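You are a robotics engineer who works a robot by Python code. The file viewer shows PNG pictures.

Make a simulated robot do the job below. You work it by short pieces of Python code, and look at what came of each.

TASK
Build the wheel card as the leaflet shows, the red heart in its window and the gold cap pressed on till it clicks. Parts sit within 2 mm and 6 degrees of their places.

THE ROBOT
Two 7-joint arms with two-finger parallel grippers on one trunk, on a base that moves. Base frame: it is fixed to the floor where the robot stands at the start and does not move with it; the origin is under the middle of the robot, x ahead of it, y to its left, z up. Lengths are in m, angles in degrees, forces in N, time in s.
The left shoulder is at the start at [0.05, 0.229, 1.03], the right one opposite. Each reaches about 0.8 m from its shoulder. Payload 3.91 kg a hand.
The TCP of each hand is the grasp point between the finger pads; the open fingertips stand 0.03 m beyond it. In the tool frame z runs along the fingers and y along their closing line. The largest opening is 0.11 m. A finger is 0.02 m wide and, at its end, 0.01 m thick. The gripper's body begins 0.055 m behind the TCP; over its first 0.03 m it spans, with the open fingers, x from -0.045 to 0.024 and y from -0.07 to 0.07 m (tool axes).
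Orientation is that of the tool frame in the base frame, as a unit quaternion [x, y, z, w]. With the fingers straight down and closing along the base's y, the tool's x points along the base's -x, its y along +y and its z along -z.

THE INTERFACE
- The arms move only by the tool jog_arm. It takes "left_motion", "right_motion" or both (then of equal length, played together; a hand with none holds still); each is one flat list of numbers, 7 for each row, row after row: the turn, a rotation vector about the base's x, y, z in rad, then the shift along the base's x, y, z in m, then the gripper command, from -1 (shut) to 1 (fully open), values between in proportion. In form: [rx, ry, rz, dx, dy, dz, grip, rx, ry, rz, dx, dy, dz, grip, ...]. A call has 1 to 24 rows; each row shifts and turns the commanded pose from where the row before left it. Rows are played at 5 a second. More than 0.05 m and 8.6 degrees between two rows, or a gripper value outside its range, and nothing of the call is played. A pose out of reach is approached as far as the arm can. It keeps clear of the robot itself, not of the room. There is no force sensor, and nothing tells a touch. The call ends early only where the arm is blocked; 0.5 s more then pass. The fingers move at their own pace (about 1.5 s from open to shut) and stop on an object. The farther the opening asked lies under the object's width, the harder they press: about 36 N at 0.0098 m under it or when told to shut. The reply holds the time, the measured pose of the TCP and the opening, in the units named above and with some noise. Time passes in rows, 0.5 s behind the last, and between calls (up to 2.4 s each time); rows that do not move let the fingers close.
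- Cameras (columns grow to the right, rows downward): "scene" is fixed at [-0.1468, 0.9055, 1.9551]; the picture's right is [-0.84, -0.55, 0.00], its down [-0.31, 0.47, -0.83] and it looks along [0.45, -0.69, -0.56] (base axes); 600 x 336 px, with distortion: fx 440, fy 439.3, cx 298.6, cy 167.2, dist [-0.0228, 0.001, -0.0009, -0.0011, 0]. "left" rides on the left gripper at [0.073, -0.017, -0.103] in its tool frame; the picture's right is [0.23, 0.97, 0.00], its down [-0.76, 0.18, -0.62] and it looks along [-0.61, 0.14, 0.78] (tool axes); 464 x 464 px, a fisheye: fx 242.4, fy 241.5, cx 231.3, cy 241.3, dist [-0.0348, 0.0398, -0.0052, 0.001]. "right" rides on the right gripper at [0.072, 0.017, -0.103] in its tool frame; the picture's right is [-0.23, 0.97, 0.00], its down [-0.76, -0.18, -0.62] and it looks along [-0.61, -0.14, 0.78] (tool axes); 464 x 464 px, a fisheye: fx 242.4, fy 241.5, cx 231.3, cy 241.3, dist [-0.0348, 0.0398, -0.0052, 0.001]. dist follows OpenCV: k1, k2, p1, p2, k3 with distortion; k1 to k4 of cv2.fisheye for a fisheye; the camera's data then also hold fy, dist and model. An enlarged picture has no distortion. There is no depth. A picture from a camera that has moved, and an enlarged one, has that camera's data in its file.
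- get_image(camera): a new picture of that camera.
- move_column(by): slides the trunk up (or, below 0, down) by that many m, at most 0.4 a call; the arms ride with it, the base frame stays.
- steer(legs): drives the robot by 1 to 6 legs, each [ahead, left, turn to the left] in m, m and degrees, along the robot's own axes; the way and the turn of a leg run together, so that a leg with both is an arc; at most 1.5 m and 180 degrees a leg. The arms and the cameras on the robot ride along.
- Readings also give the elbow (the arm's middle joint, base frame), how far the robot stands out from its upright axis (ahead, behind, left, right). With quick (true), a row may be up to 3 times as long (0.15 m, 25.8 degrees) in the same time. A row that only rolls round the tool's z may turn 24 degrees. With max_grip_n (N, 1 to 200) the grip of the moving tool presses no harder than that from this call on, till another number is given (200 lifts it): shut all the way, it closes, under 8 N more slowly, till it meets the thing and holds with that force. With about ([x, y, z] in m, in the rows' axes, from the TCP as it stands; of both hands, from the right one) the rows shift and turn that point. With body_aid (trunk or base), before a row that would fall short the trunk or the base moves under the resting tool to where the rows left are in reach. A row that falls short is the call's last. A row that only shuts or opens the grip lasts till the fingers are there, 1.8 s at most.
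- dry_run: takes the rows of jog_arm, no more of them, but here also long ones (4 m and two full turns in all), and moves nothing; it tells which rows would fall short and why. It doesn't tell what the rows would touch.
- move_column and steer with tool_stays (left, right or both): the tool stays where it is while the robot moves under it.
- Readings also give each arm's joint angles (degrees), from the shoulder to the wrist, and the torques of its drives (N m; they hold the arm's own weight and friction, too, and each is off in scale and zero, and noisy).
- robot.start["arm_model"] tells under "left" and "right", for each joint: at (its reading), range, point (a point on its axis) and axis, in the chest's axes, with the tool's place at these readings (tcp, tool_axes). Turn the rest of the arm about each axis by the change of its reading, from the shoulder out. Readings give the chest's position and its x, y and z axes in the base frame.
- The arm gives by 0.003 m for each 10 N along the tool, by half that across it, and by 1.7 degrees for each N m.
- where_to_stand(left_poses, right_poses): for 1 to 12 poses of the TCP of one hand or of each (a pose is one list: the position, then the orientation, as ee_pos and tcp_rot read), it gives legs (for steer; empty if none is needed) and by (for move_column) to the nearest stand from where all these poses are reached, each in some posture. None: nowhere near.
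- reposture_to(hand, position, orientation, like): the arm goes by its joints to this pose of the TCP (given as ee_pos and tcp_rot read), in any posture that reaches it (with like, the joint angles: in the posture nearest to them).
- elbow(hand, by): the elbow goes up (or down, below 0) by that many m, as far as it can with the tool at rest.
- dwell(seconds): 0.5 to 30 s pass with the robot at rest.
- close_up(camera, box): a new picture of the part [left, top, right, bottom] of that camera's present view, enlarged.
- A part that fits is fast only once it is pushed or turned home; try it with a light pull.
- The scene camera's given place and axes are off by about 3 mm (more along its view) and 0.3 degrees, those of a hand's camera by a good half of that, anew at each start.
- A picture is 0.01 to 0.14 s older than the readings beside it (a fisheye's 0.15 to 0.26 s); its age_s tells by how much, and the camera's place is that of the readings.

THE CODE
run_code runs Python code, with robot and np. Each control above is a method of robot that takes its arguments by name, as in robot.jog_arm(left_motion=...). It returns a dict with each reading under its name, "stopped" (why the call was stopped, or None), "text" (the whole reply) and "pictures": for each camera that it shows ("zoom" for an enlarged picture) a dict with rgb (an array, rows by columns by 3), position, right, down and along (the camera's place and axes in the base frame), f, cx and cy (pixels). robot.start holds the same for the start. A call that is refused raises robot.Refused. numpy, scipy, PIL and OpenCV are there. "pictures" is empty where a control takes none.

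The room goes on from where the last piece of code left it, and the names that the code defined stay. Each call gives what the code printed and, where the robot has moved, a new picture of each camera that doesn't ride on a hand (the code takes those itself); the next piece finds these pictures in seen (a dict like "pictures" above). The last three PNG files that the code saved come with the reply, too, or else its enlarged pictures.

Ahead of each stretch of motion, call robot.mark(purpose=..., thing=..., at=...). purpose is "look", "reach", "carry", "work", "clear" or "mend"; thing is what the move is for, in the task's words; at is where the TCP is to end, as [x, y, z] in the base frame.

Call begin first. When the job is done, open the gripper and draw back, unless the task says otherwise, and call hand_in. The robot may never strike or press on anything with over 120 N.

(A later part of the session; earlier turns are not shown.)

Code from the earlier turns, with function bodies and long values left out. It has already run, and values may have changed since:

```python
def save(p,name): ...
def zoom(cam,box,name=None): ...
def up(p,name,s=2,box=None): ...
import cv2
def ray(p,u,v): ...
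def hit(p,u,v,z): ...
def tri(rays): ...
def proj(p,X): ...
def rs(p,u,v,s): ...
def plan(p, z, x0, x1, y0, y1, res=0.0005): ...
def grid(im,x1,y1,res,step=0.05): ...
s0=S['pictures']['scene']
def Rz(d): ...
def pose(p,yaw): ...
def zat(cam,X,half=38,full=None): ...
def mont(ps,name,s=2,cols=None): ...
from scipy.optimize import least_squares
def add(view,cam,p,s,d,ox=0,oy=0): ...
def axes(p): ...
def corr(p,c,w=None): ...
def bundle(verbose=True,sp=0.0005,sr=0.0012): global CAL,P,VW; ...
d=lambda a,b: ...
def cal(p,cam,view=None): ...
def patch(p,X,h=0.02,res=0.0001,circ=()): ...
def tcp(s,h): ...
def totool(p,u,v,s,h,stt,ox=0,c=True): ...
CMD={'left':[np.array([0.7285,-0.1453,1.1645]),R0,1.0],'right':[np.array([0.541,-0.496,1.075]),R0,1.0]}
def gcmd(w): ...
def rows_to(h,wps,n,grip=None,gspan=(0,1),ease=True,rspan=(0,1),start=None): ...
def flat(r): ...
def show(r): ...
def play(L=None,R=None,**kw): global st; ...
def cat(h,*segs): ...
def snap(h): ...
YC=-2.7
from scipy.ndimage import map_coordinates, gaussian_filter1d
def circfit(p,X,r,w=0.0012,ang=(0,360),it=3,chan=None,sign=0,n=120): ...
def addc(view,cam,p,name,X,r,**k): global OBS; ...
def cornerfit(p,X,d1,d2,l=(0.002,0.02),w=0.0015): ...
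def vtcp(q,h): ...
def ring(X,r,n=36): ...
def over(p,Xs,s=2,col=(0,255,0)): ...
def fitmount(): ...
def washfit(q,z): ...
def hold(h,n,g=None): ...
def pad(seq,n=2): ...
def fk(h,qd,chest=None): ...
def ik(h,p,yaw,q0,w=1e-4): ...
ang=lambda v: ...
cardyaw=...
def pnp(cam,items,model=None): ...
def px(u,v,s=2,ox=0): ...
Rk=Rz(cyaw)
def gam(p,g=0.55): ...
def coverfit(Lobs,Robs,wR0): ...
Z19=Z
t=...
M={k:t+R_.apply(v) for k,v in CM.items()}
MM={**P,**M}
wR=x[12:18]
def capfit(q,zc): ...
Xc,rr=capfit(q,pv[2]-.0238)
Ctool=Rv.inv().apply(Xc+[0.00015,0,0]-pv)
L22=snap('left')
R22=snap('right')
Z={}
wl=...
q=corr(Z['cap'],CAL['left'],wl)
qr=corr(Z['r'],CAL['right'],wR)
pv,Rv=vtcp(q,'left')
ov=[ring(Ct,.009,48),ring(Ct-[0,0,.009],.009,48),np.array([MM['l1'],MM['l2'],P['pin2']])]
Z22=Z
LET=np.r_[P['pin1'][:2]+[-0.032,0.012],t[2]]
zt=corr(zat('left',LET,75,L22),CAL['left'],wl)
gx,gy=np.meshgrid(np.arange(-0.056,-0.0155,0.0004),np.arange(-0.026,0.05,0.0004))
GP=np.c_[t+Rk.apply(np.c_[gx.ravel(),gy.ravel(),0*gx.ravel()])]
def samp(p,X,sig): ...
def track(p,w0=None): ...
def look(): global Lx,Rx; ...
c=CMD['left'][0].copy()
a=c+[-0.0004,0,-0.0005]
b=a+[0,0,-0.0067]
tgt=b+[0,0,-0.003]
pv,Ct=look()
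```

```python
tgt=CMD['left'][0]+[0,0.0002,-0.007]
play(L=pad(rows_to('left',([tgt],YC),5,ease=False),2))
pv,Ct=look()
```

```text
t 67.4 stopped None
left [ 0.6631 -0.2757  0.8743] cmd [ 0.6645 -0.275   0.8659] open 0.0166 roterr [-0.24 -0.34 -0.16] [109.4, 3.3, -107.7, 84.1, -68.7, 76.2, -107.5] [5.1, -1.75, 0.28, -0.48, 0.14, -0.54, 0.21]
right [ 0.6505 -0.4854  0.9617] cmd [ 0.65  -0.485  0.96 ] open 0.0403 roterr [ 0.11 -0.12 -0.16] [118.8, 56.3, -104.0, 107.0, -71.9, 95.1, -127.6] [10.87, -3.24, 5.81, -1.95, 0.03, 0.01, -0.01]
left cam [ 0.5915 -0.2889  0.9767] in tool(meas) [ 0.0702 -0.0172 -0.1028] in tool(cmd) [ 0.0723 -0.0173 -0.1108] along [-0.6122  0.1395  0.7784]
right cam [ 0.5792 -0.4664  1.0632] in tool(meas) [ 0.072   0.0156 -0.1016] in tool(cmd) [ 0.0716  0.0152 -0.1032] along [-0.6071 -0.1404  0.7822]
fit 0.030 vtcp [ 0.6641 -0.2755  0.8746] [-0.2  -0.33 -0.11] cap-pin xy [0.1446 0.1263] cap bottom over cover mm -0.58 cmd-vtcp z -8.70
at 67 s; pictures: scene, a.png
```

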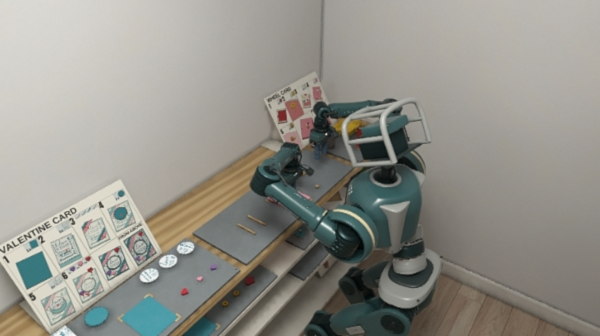

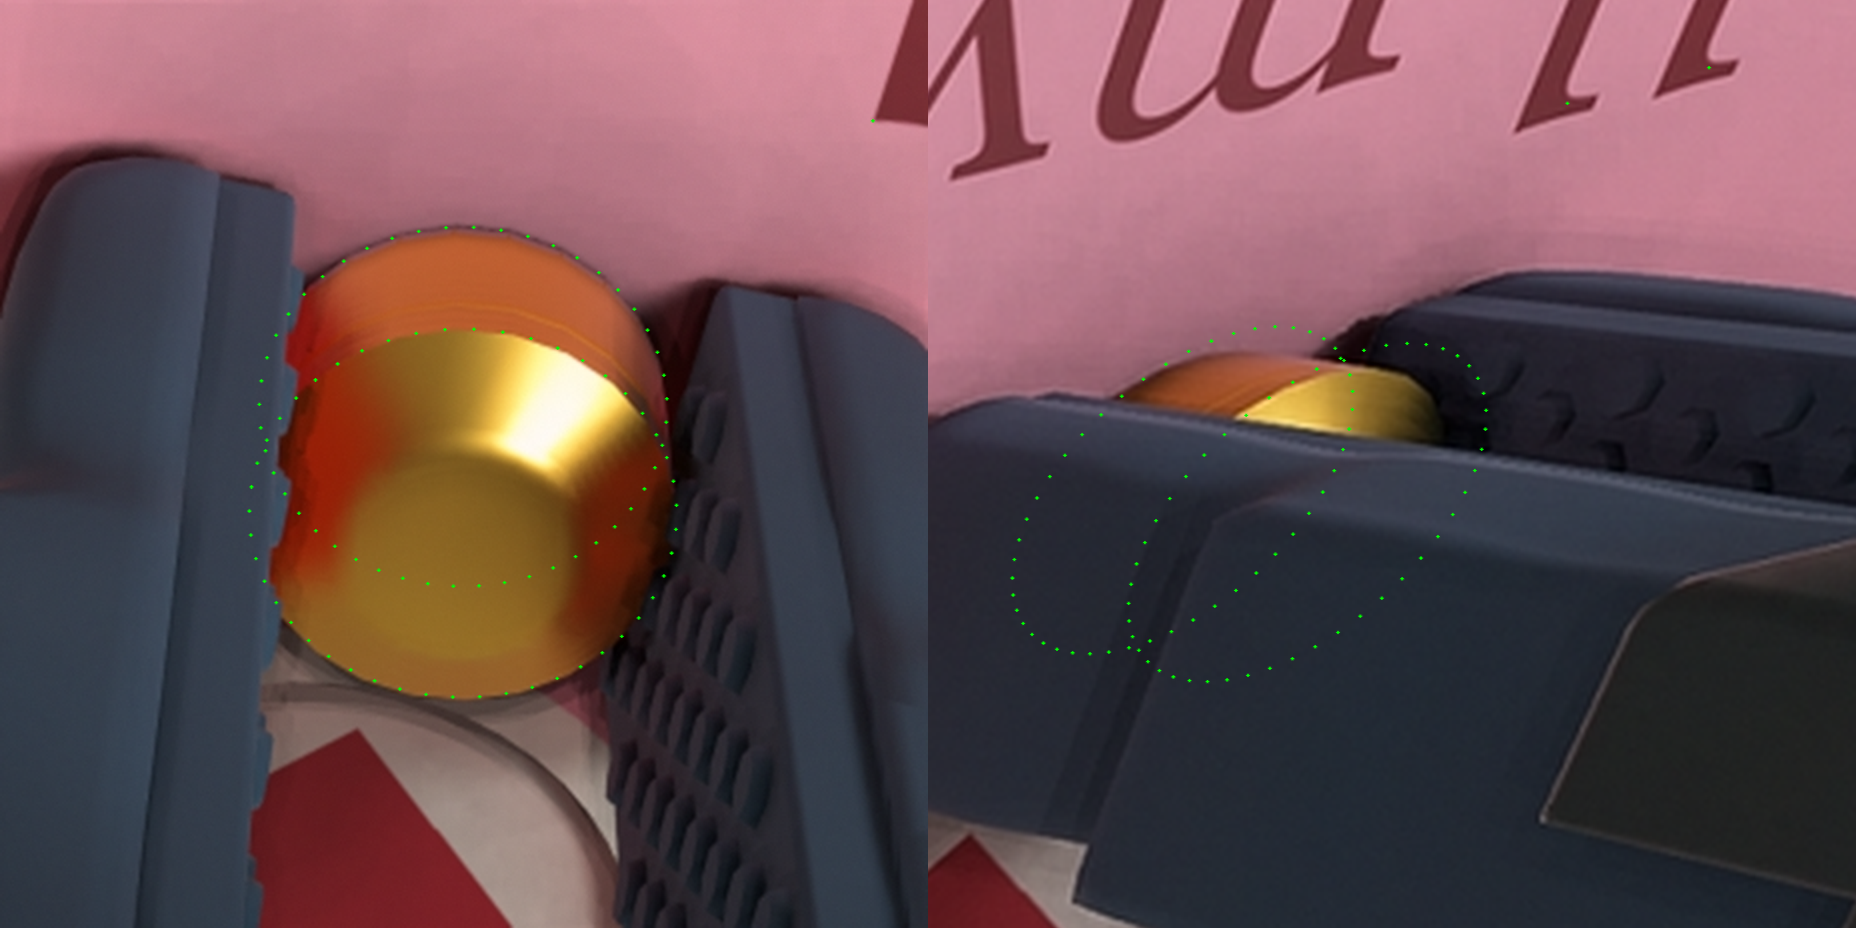

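```python
c=CMD['left'][0].copy();tgt=np.r_[c[:2],0.8782]
robot.mark(purpose='work',thing='gold cap',at=list(map(float,tgt)))
play(L=pad(rows_to('left',([tgt],YC),6),2))
pv,Ct=look()
Z={}
Z['nr']=zat('left',M['vNR'],20,Lx);Z['nl']=zat('left',M['vNL'],20,Lx);Z['h2']=zat('left',M['h2'],25,Lx)
Z['r']=zat('right',M['h1']+[0.0,0.005,-0.005],46,Rx)
mont([Z['nr'],Z['nl'],Z['h2'],Z22['nr'],Z22['nl'],Z22['h2']],'b.png',1,3);mont([Z['r'],Z19['r']],'c.png')
```

```text
t 69.1 stopped None
left [ 0.6631 -0.2762  0.8792] cmd [ 0.6645 -0.275   0.8782] open 0.0167 roterr [-0.11  0.   -0.16] [109.7, 3.4, -107.4, 84.1, -68.3, 76.8, -107.6] [13.19, 1.16, 5.07, -2.12, 0.2, 0.09, 0.2]
right [ 0.6508 -0.4867  0.9598] cmd [ 0.65  -0.485  0.96 ] open 0.0403 roterr [ 0.11 -0.   -0.16] [118.9, 56.3, -104.0, 107.0, -71.9, 95.1, -127.6] [10.44, -3.2, 5.72, -1.75, 0.01, -0.04, 0.0]
left cam [ 0.5906 -0.2889  0.9799] in tool(meas) [ 0.0718 -0.0165 -0.1007] in tool(cmd) [ 0.0732 -0.0174 -0.1017] along [-0.6073  0.139   0.7821]
right cam [ 0.579  -0.4657  1.0637] in tool(meas) [ 0.0728  0.0176 -0.1039] in tool(cmd) [ 0.0718  0.0159 -0.1037] along [-0.6059 -0.1404  0.783 ]
fit 0.033 vtcp [ 0.6642 -0.2756  0.8743] [-0.1  -0.08 -0.16] cap-pin xy [0.1774 0.1359] cap bottom over cover mm -0.87 cmd-vtcp z 3.87
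at 69 s; pictures: scene, a.png, b.png, c.png
```

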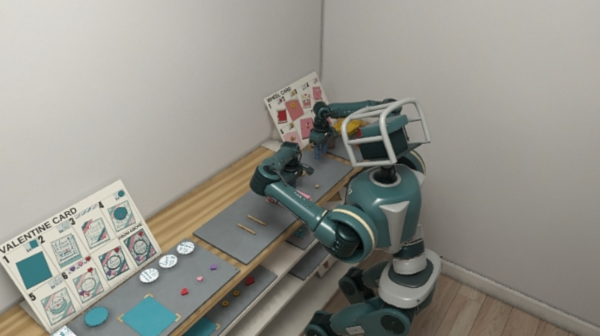

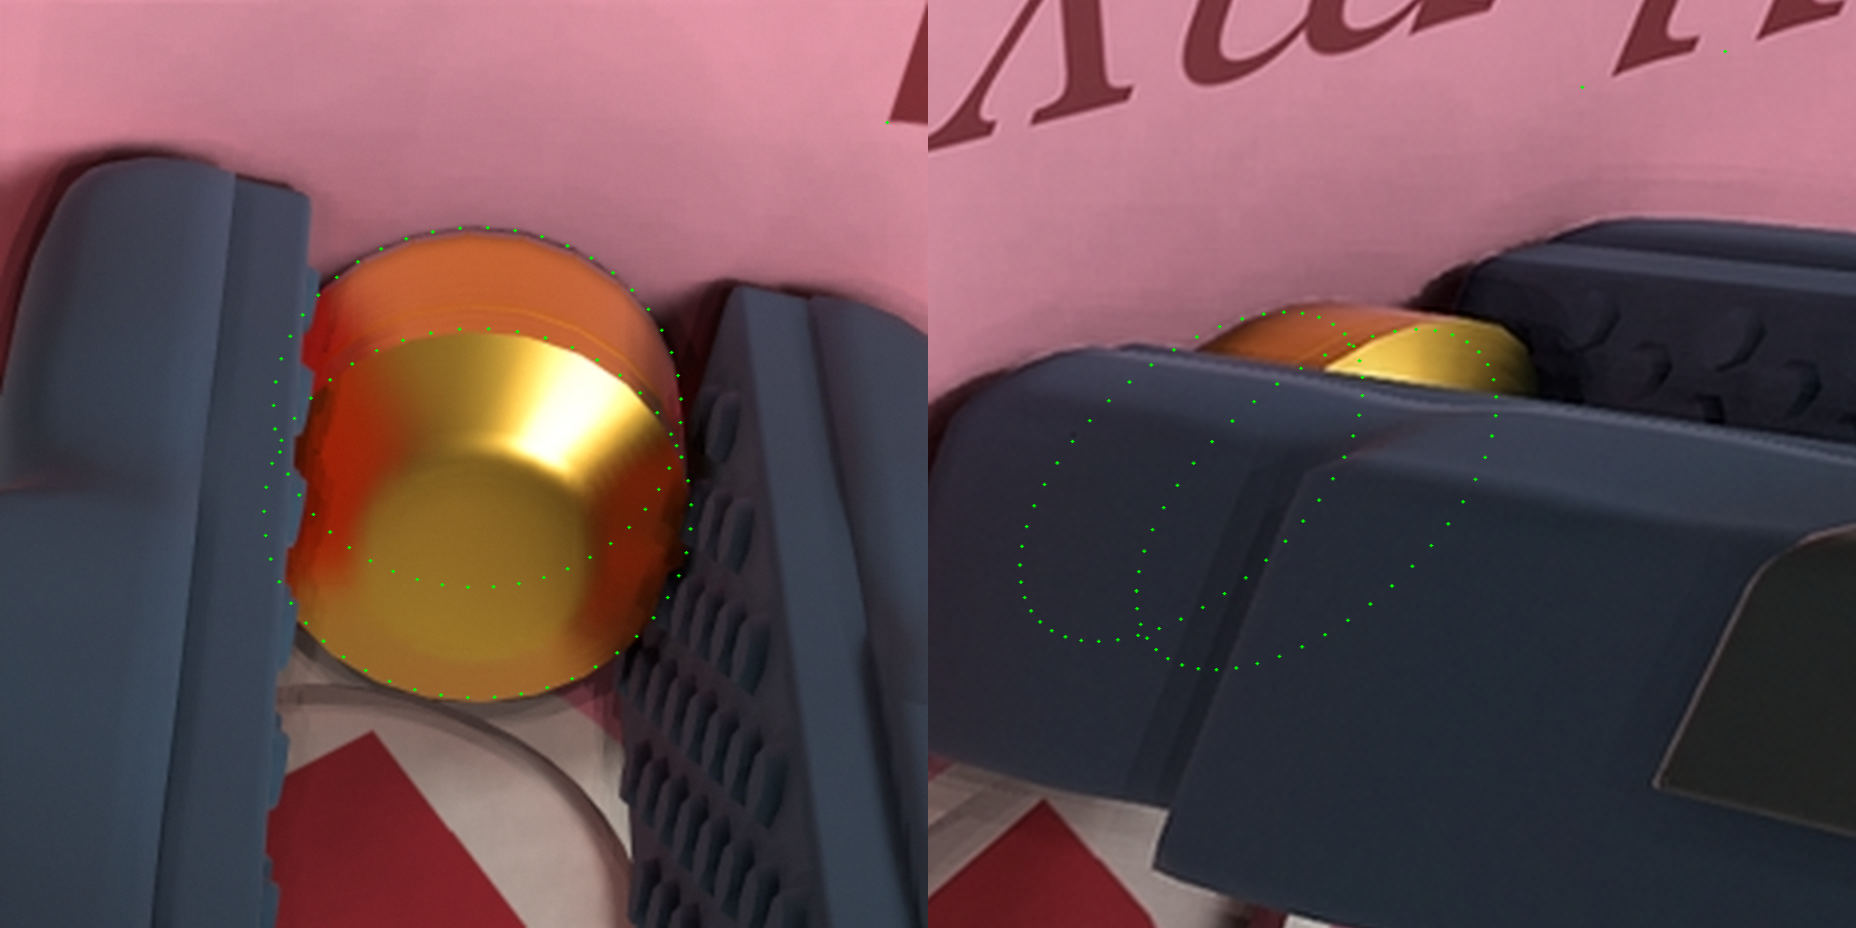

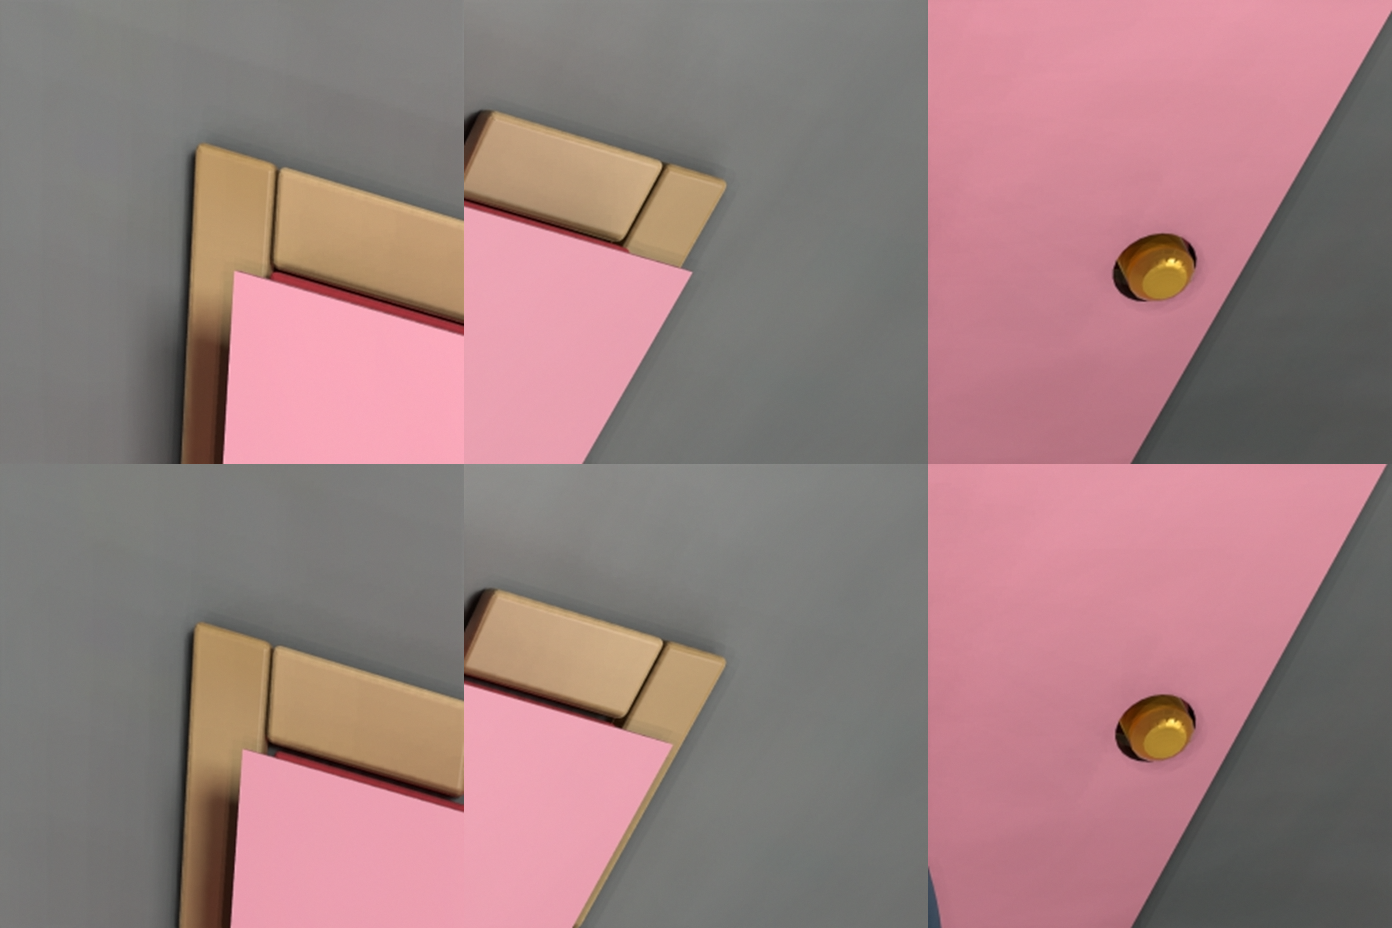

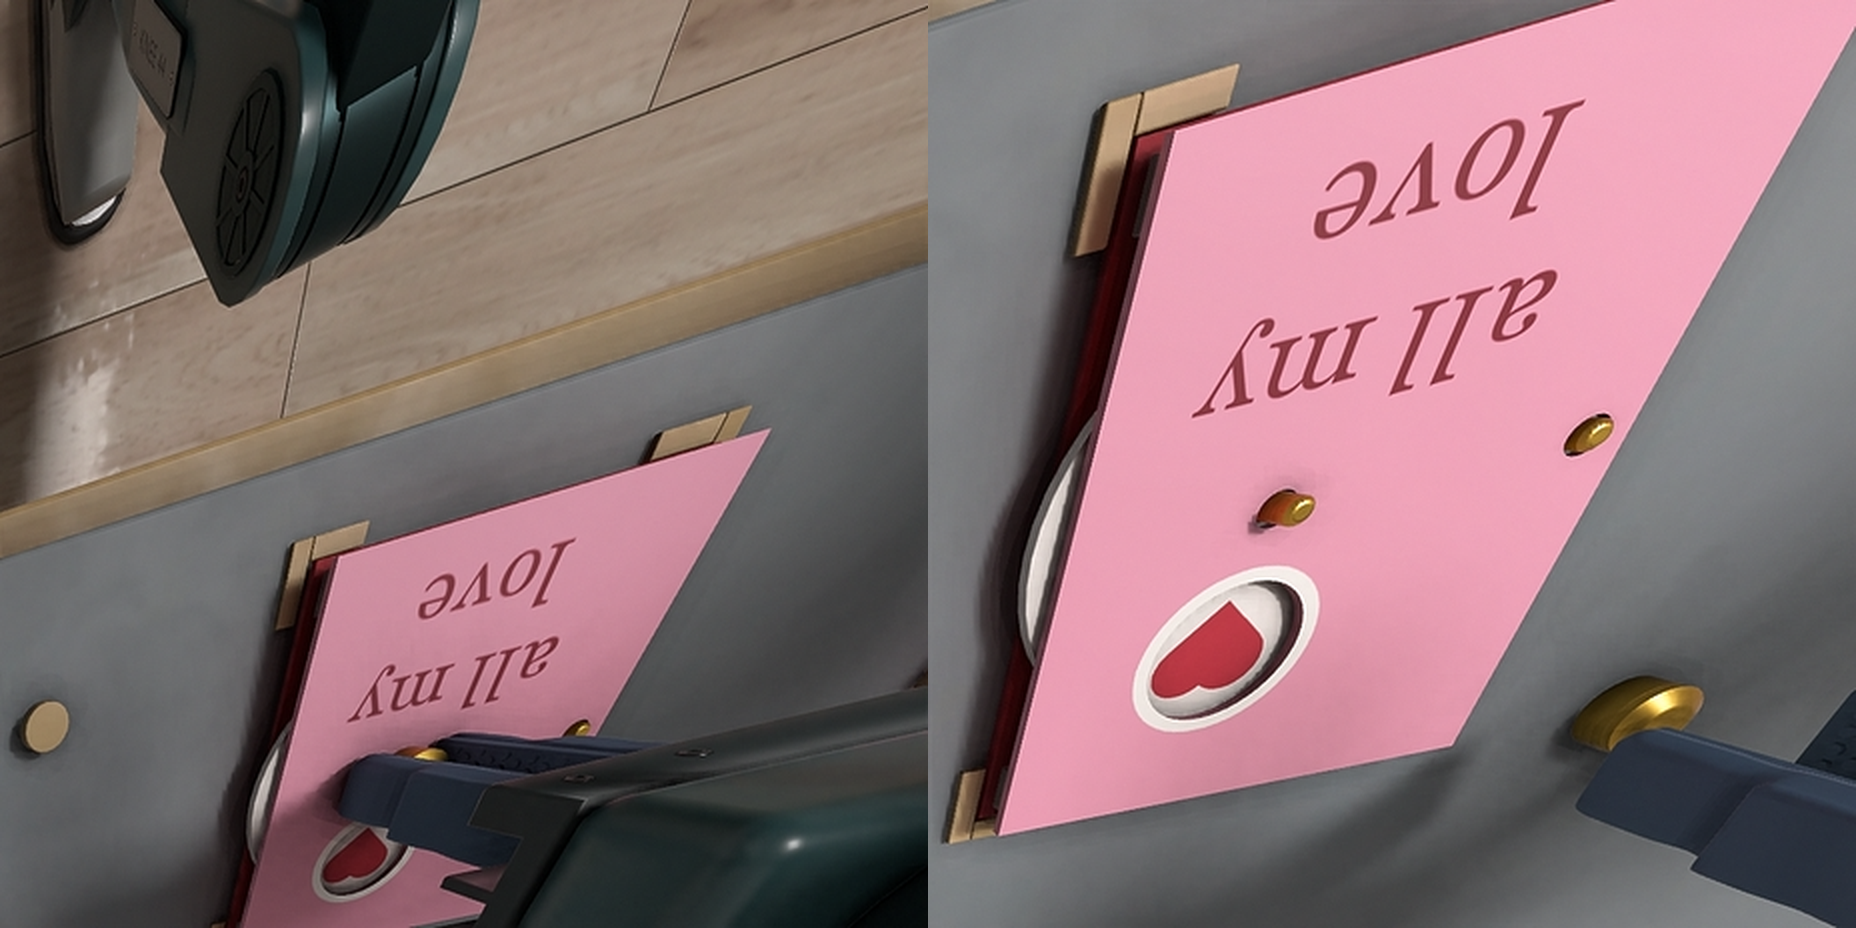

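```python
w,e=track(zat('left',LET,75,Lx))
old=[('nr',(197,158)),('nr',(272,180)),('nr',(267,281)),('nl',(262,195)),('nl',(201,177)),('nl',(157,255)),('nl',(29,124))]
new=[(198,143),(277,166),(272,272),(263,180),(201,163),(158,243),(26,110)]
J=np.array([hit(corr(Z22[k],CAL['left'],wl),*uv,0.8317) for k,uv in old])
def f(x):
    X=Rz(x[3]*1000).apply(J-P['pin1'])+P['pin1']+x[:3]
    return np.concatenate([proj(corr(Z[k],CAL['left'],w),Xi)-uv for (k,_),uv,Xi in zip(old,new,X)])
s=least_squares(f,np.zeros(4),x_scale=.001);print('jig relative to card mm, deg',s.x*1000,s.fun.round(1))
for k,uv in (('nr',(234,271)),('nl',(692-464,272))): print(k,(hit(corr(Z[k],CAL['left'],w),*uv,t[2])-M['vNR' if k=='nr' else 'vNL'])*1000)
# room of the card in the stops before the pull
q0=corr(Z22['nr'],CAL['left'],wl);print('gap near',Rk.inv().apply(hit(q0,279,289,0.8317)-hit(q0,279,285,0.8317))*1000, Rk.inv().apply(J-P['pin1'])*1000)
```

```text
jig relative to card mm, deg [ 0.23    0.3267 -2.616   0.0453] [ 0.4  0.6 -0.4  0.3 -0.2 -0.8  0.9  1.2  0.7  0.  -2.  -0.8  0.5 -0.5]
nr [ 0.0402 -0.0792  0.0996]
nl [-0.0571  0.0552  0.0473]
gap near [0.2478 0.0246 0.    ] [[-76.5975 -48.4437 -16.3194]
 [-76.6263 -42.7161 -16.3194]
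 [-70.4989 -42.523  -16.3194]
 [-76.4437  72.2083 -16.3194]
 [-76.426   66.4396 -16.3194]
 [-70.5682  66.2232 -16.3194]
 [-76.5152  50.4654 -16.3194]]
at 69 s; pictures: 280_zoom.png
```

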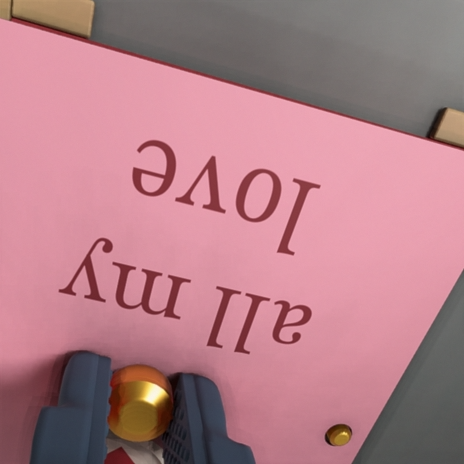

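```python
tgt=CMD['left'][0]+[0.00025,0.00025,-0.0042]
robot.mark(purpose='work',thing='wheel card',at=list(map(float,tgt)))
play(L=pad(rows_to('left',([tgt],YC),4),2))
pv,Ct=look()
Z={}
Z['nr']=zat('left',M['vNR'],20,Lx);Z['nl']=zat('left',M['vNL'],20,Lx);Z['fr']=zat('left',M['vFR'],20,Lx)
mont([Z['nr'],Z['nl'],Z['fr'],Z22['nr'],Z22['nl'],Z22['fr']],'b.png',1,3)
```

```text
t 70.4 stopped None
left [ 0.6643 -0.2761  0.875 ] cmd [ 0.6648 -0.2748  0.874 ] open 0.0167 roterr [-0.12 -0.11 -0.16] [109.4, 3.5, -107.6, 84.3, -68.7, 76.4, -107.4] [12.17, 0.64, 4.33, -2.1, 0.24, 0.13, 0.16]
right [ 0.6506 -0.4868  0.9595] cmd [ 0.65  -0.485  0.96 ] open 0.0403 roterr [ 0.11 -0.   -0.16] [118.8, 56.3, -104.0, 107.0, -71.9, 95.1, -127.6] [10.8, -3.04, 5.76, -1.86, 0.02, -0.03, -0.01]
left cam [ 0.5918 -0.2894  0.9774] in tool(meas) [ 0.0715 -0.0171 -0.1025] in tool(cmd) [ 0.0722 -0.0181 -0.1034] along [-0.6098  0.1403  0.7801]
right cam [ 0.5789 -0.4658  1.0635] in tool(meas) [ 0.0727  0.0176 -0.104 ] in tool(cmd) [ 0.0719  0.0158 -0.1035] along [-0.6058 -0.1404  0.7831]
fit 0.031 vtcp [ 0.6642 -0.2756  0.8744] [-0.07 -0.14 -0.21] cap-pin xy [0.1702 0.1248] cap bottom over cover mm -0.77 cmd-vtcp z -0.43
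at 70 s; pictures: scene, a.png, b.png
```

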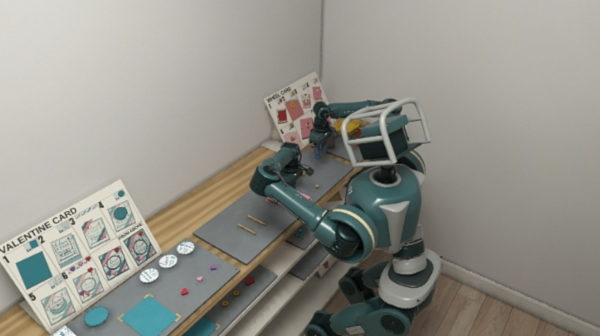

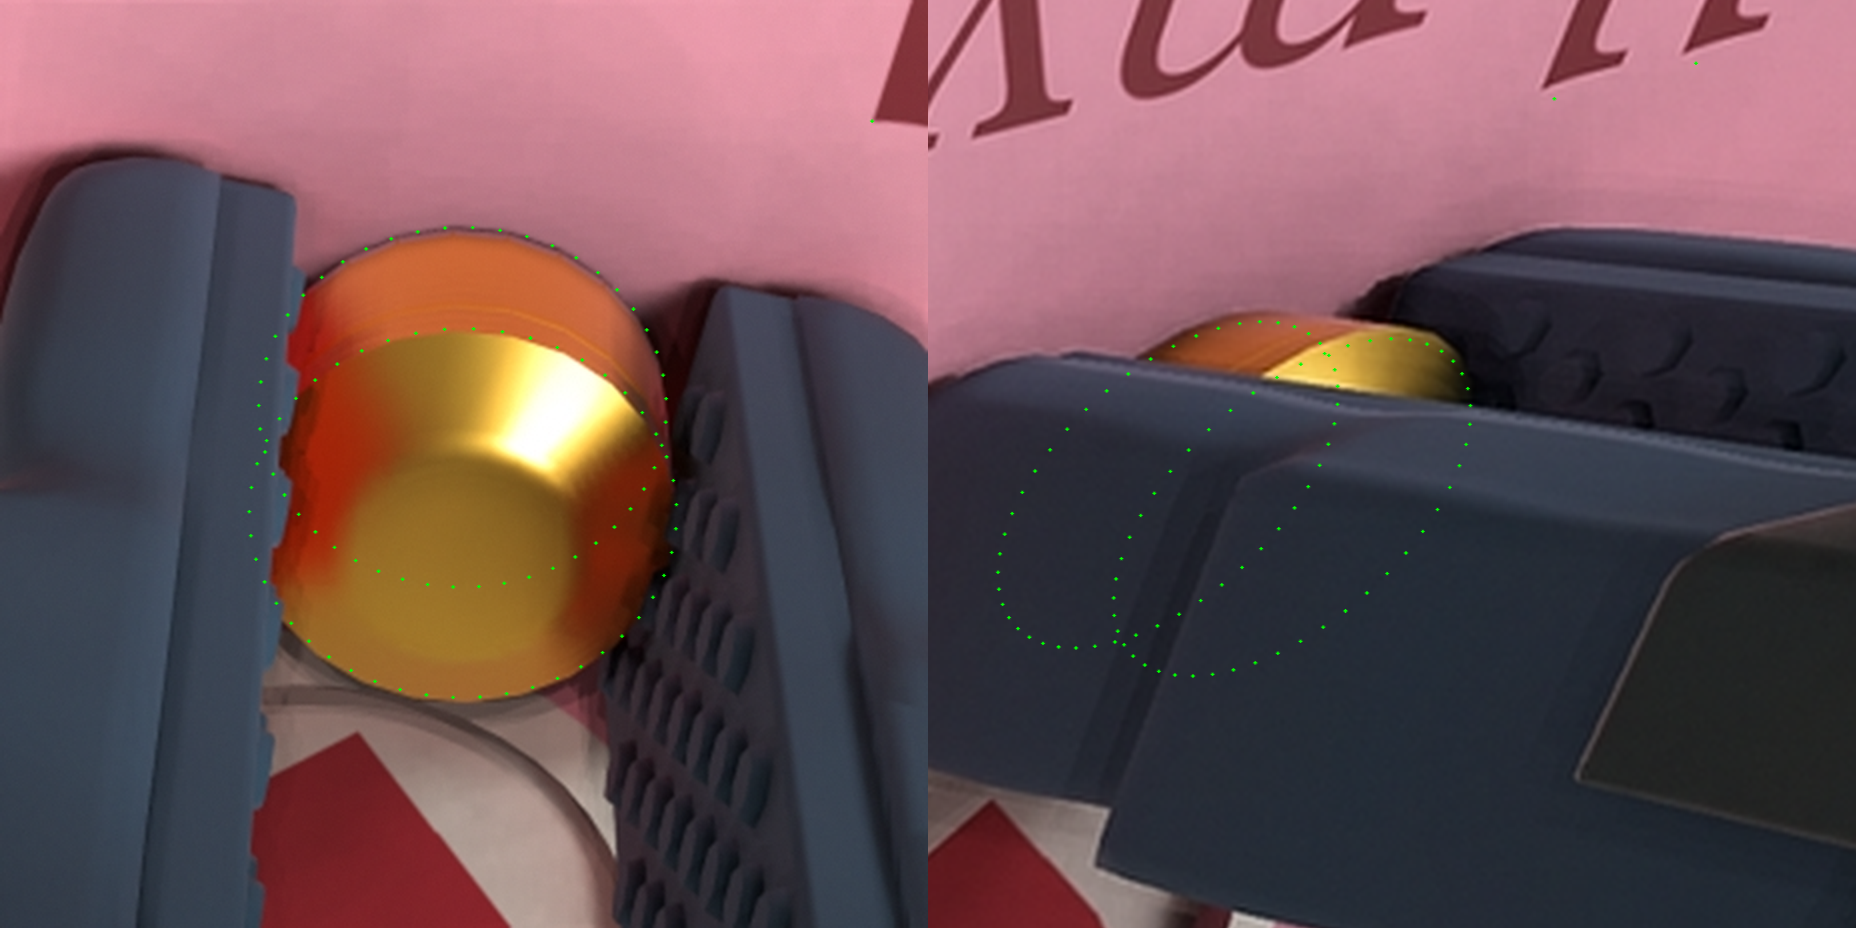

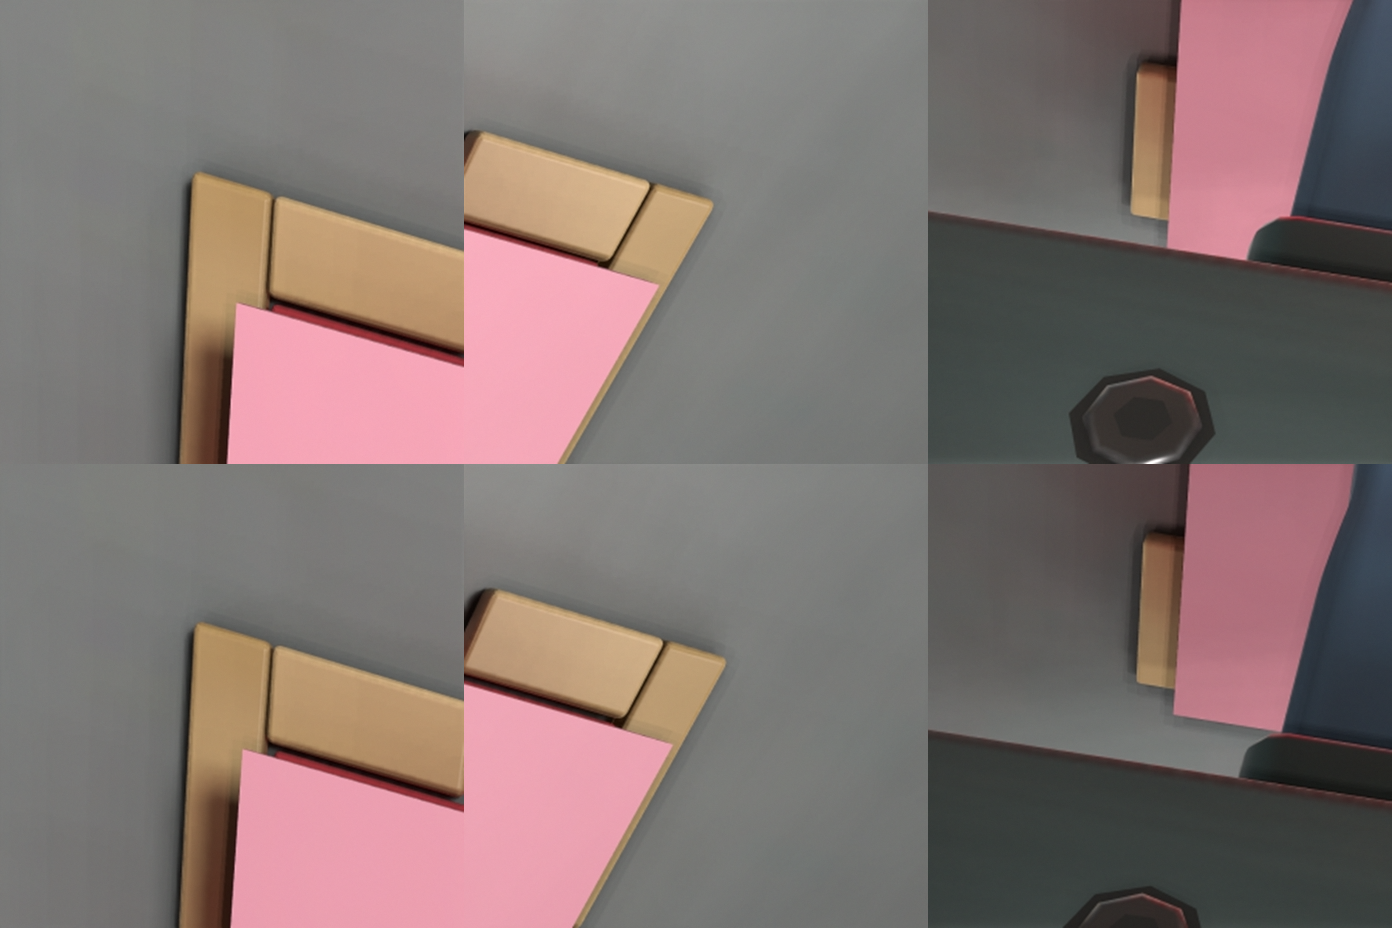

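```python
c=CMD['left'][0].copy();tgt=np.array([0.66,-0.16,1.0])
robot.mark(purpose='clear',thing='gold cap',at=list(map(float,tgt)))
play(L=hold('left',1,gcmd(0.032)))
play(L=pad(rows_to('left',([c+[0,0,0.09],tgt],YC),10,grip=1.0,gspan=(0.2,1)),3))
Lf=snap('left');Rf=snap('right')
Z={}
Z['l']=zat('left',M['h1']+[0,0.012,0],66,Lf);Z['lw']=zat('left',M['h1']+[0.018,0.0,0],30,Lf);Z['r']=zat('right',M['h1']+[0.012,0.005,-0.005],46,Rf);Z['rc']=zat('right',M['h1']+[0.005,0,0],20,Rf)
Z['s']=zoom('scene',[195,130,375,260]);Z['sc']=zat('scene',M['h1'],30,s0)
mont([Z['l'],Z['lw']],'a.png');mont([Z['r'],Z['rc']],'b.png');mont([Z['s'],Z['sc']],'c.png',1.6)
```

```text
t 71.0 stopped None
left [ 0.6643 -0.2761  0.8742] cmd [ 0.6648 -0.2748  0.874 ] open 0.0314 roterr [-0.12 -0.11 -0.05] [109.4, 3.5, -107.6, 84.3, -68.7, 76.4, -107.4] [11.96, 0.14, 4.45, -2.53, 0.24, 0.27, 0.16]
right [ 0.6506 -0.4869  0.9595] cmd [ 0.65  -0.485  0.96 ] open 0.0403 roterr [ 0.11 -0.   -0.16] [118.8, 56.3, -104.0, 107.0, -71.9, 95.1, -127.6] [10.95, -3.3, 5.78, -1.86, 0.02, -0.03, -0.01]
t 73.7 stopped None
left [ 0.6588 -0.1607  0.9989] cmd [ 0.66 -0.16  1.  ] open 0.1101 roterr [ 0.23 -0.12 -0.28] [122.1, 23.2, -102.1, 93.5, -60.9, 90.0, -115.8] [11.64, -1.37, 4.75, -2.94, 0.24, 0.11, 0.18]
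right [ 0.6507 -0.4868  0.9594] cmd [ 0.65  -0.485  0.96 ] open 0.0403 roterr [ 0.11 -0.   -0.16] [118.9, 56.3, -104.0, 106.9, -71.8, 95.2, -127.6] [10.9, -3.49, 5.78, -1.86, 0.02, -0.03, -0.01]
left cam [ 0.5864 -0.1728  1.1024] in tool(meas) [ 0.0715 -0.0154 -0.1037] in tool(cmd) [ 0.0729 -0.0163 -0.1024] along [-0.6083  0.143   0.7806]
right cam [ 0.579  -0.4658  1.0634] in tool(meas) [ 0.0727  0.0176 -0.104 ] in tool(cmd) [ 0.0718  0.0158 -0.1034] along [-0.6057 -0.1405  0.7832]
at 74 s; pictures: scene, a.png, b.png, c.png
```

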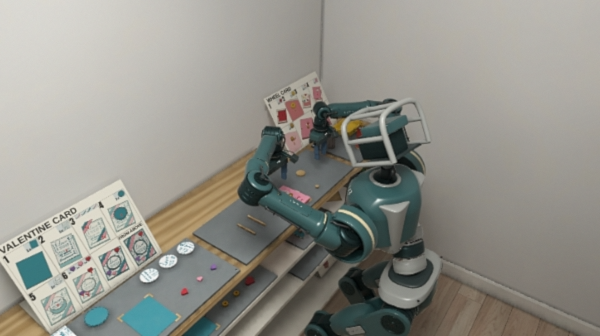

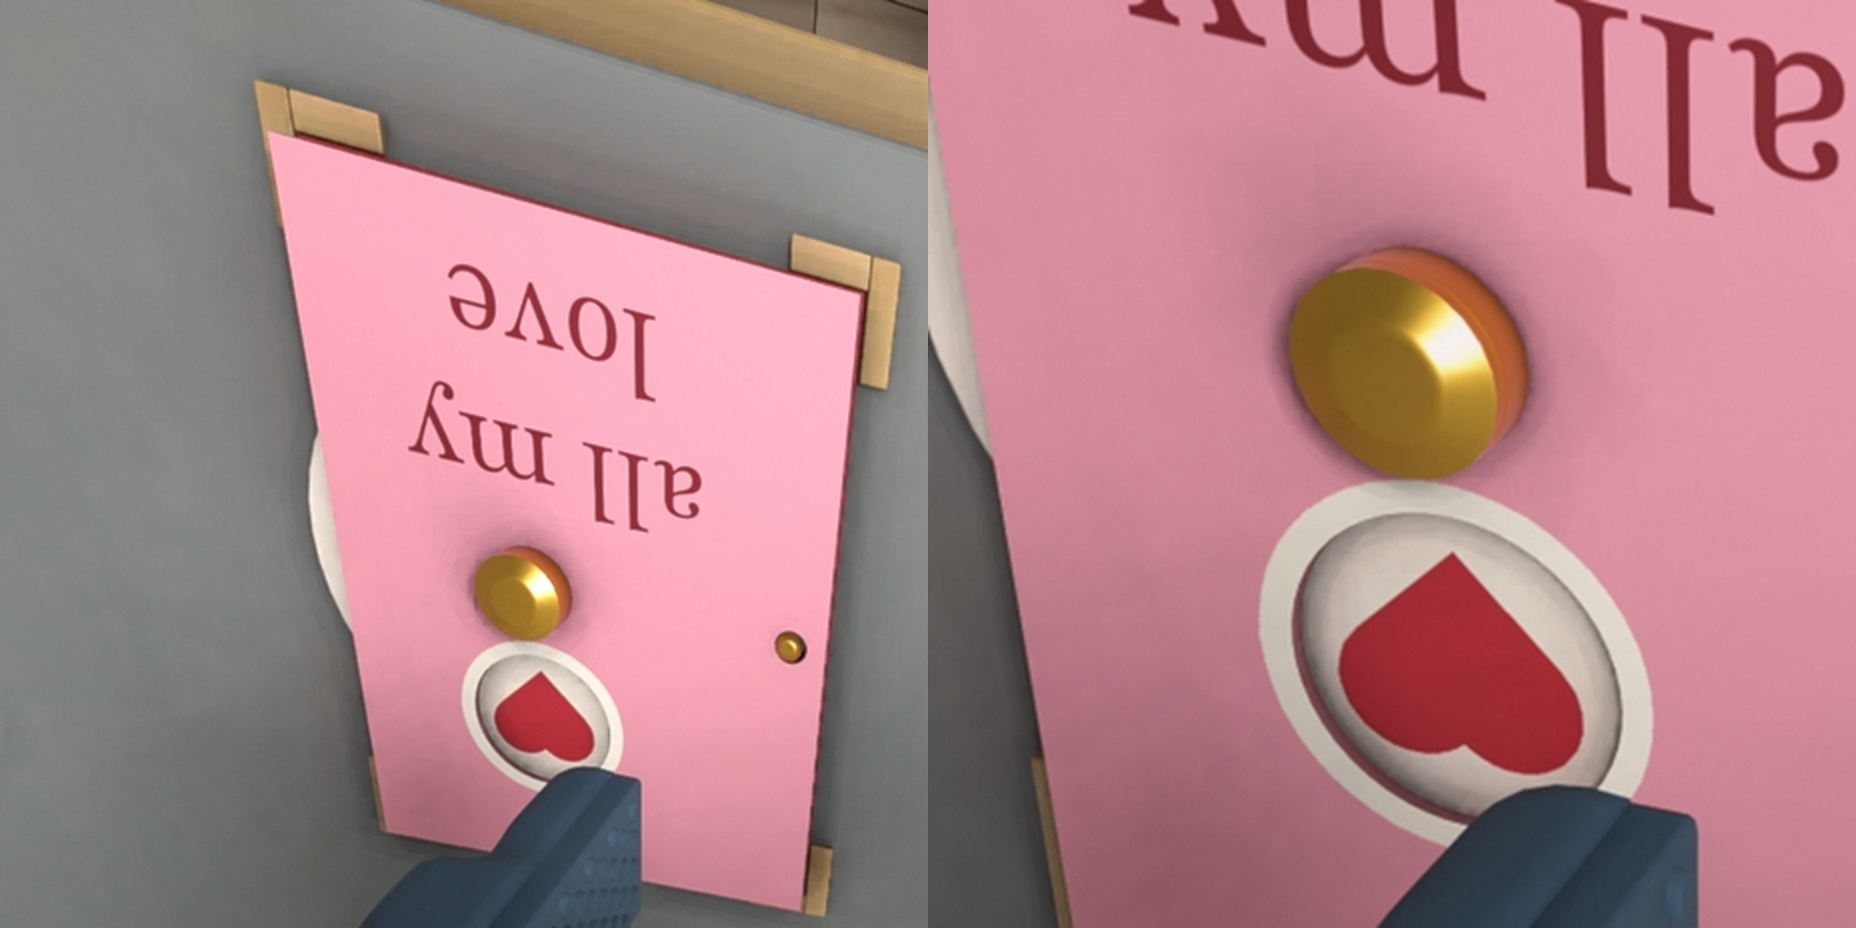

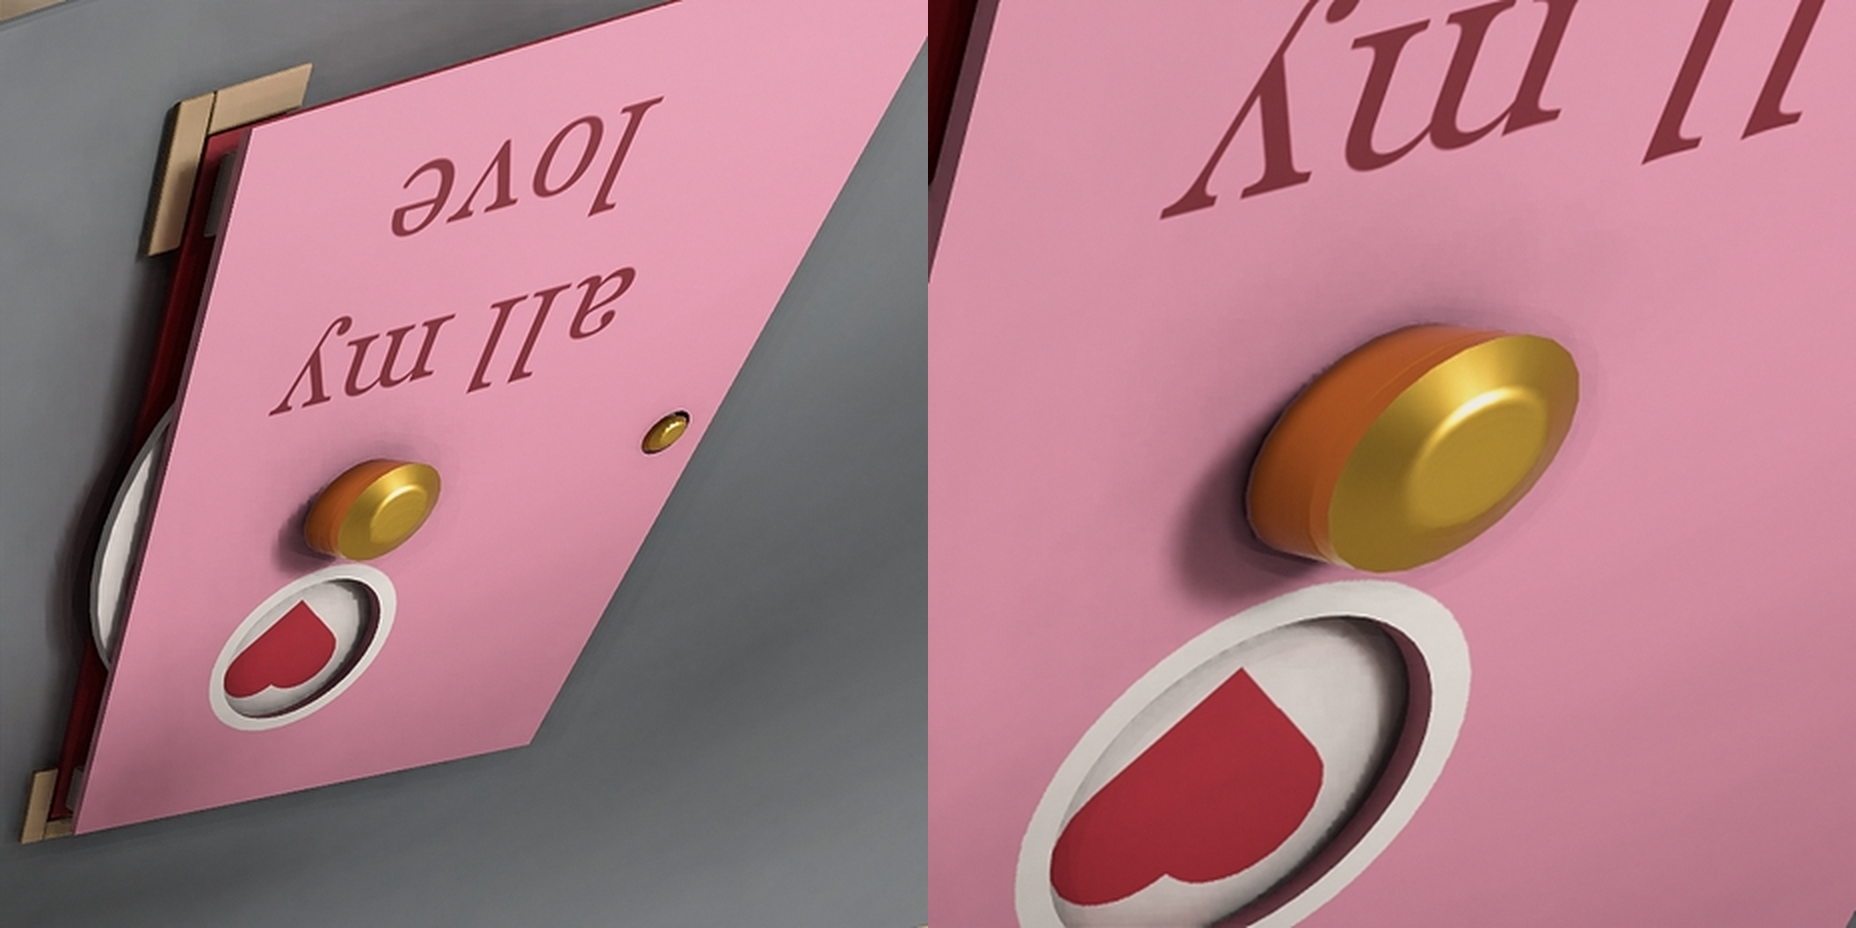

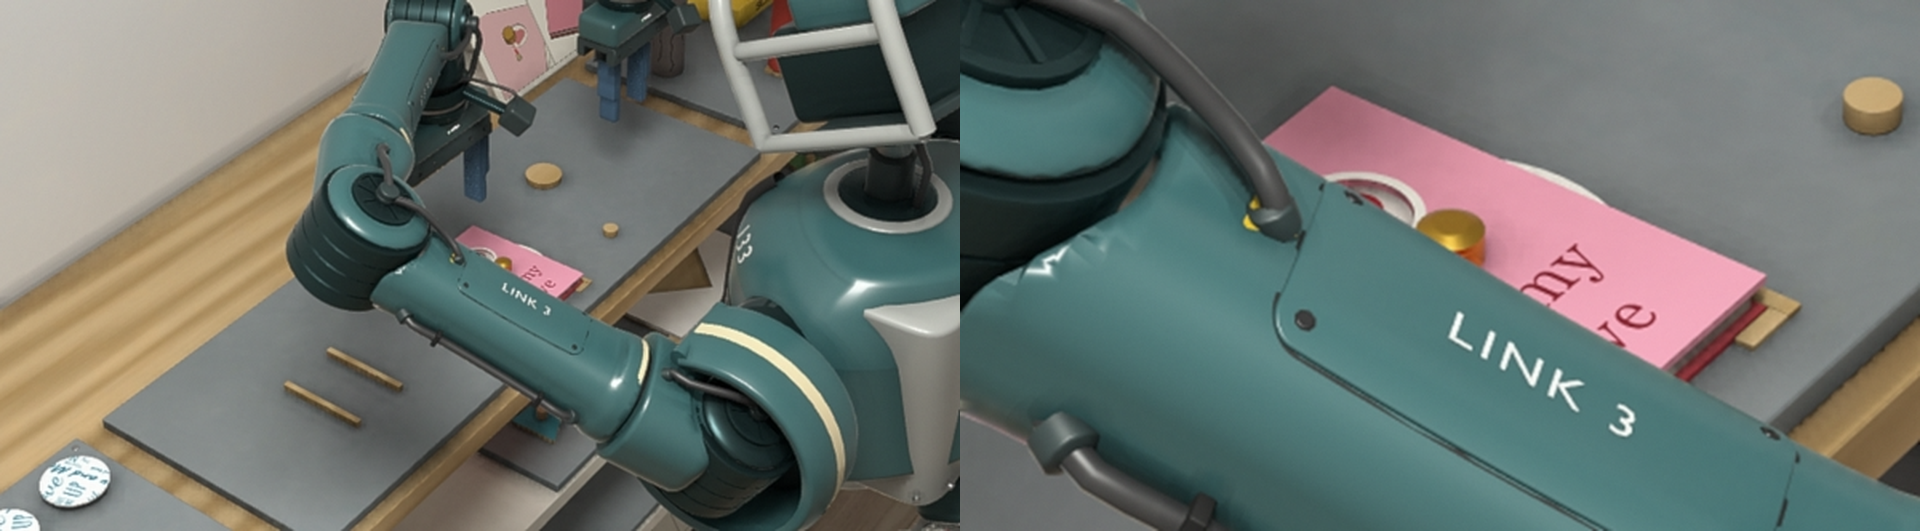

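```python
w1=pnp('left',[(Z['l'],2,dict(vNR=(268,131),vNL=(861,294),vFL=(802,910),vFR=(385,831),pin2=(787,647)),0),(Z['lw'],2,dict(l1=(1585,186),l2=(1668,206)),928)],MM)
w2=pnp('right',[(Z['r'],2,dict(vNR=(252,128),vFR=(77,835),vFL=(529,744),pin2=(672,431)),0),(Z['rc'],2,dict(l1=(1643,163),l2=(1741,139)),928)],MM)
ql=corr(Z['lw'],CAL['left'],w1);qr=corr(Z['rc'],CAL['right'],w2)
tip,_=tri([ray(ql,*px(1452,552,2,928)),ray(qr,*px(1242,667,2,928))]);notch,_=tri([ray(ql,*px(1465,744,2,928)),ray(qr,*px(1166,874,2,928))])
print('heart tip',Rk.inv().apply(tip-P['pin1'])*1000,'notch',Rk.inv().apply(notch-P['pin1'])*1000,'angle',ang(notch-P['pin1'])-cardyaw,ang(notch-tip)-cardyaw)
Ct=np.r_[P['pin1'][:2],t[2]+0.009]
ov=[ring(Ct,.009,36),ring(Ct-[0,0,.009],.009,36)]
mont([over(ql,ov),over(qr,ov)],'a.png',1)
```

```text
pnp [ 0.237  -1.1993 -0.0639] [-0.1253 -0.0318 -0.1377] res [ 0.3 -0.4 -0.8  0.4 -1.3  0.1  1.  -0.5  1.6  1.3 -0.2  0.  -0.2 -0.2]
pnp [ 0.7212 -0.9503 -0.1525] [-0.0768 -0.1778 -0.1838] res [ 0.4  0.1 -0.8 -0.3  0.7 -0.1  3.   0.8 -0.9  0.3 -0.  -0.4]
heart tip [19.8025 -1.4719 -8.8738] notch [39.8317 -1.4744 -9.0136] angle -2.1268550704074216 -0.014061826304334613
at 74 s; pictures: a.png
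```

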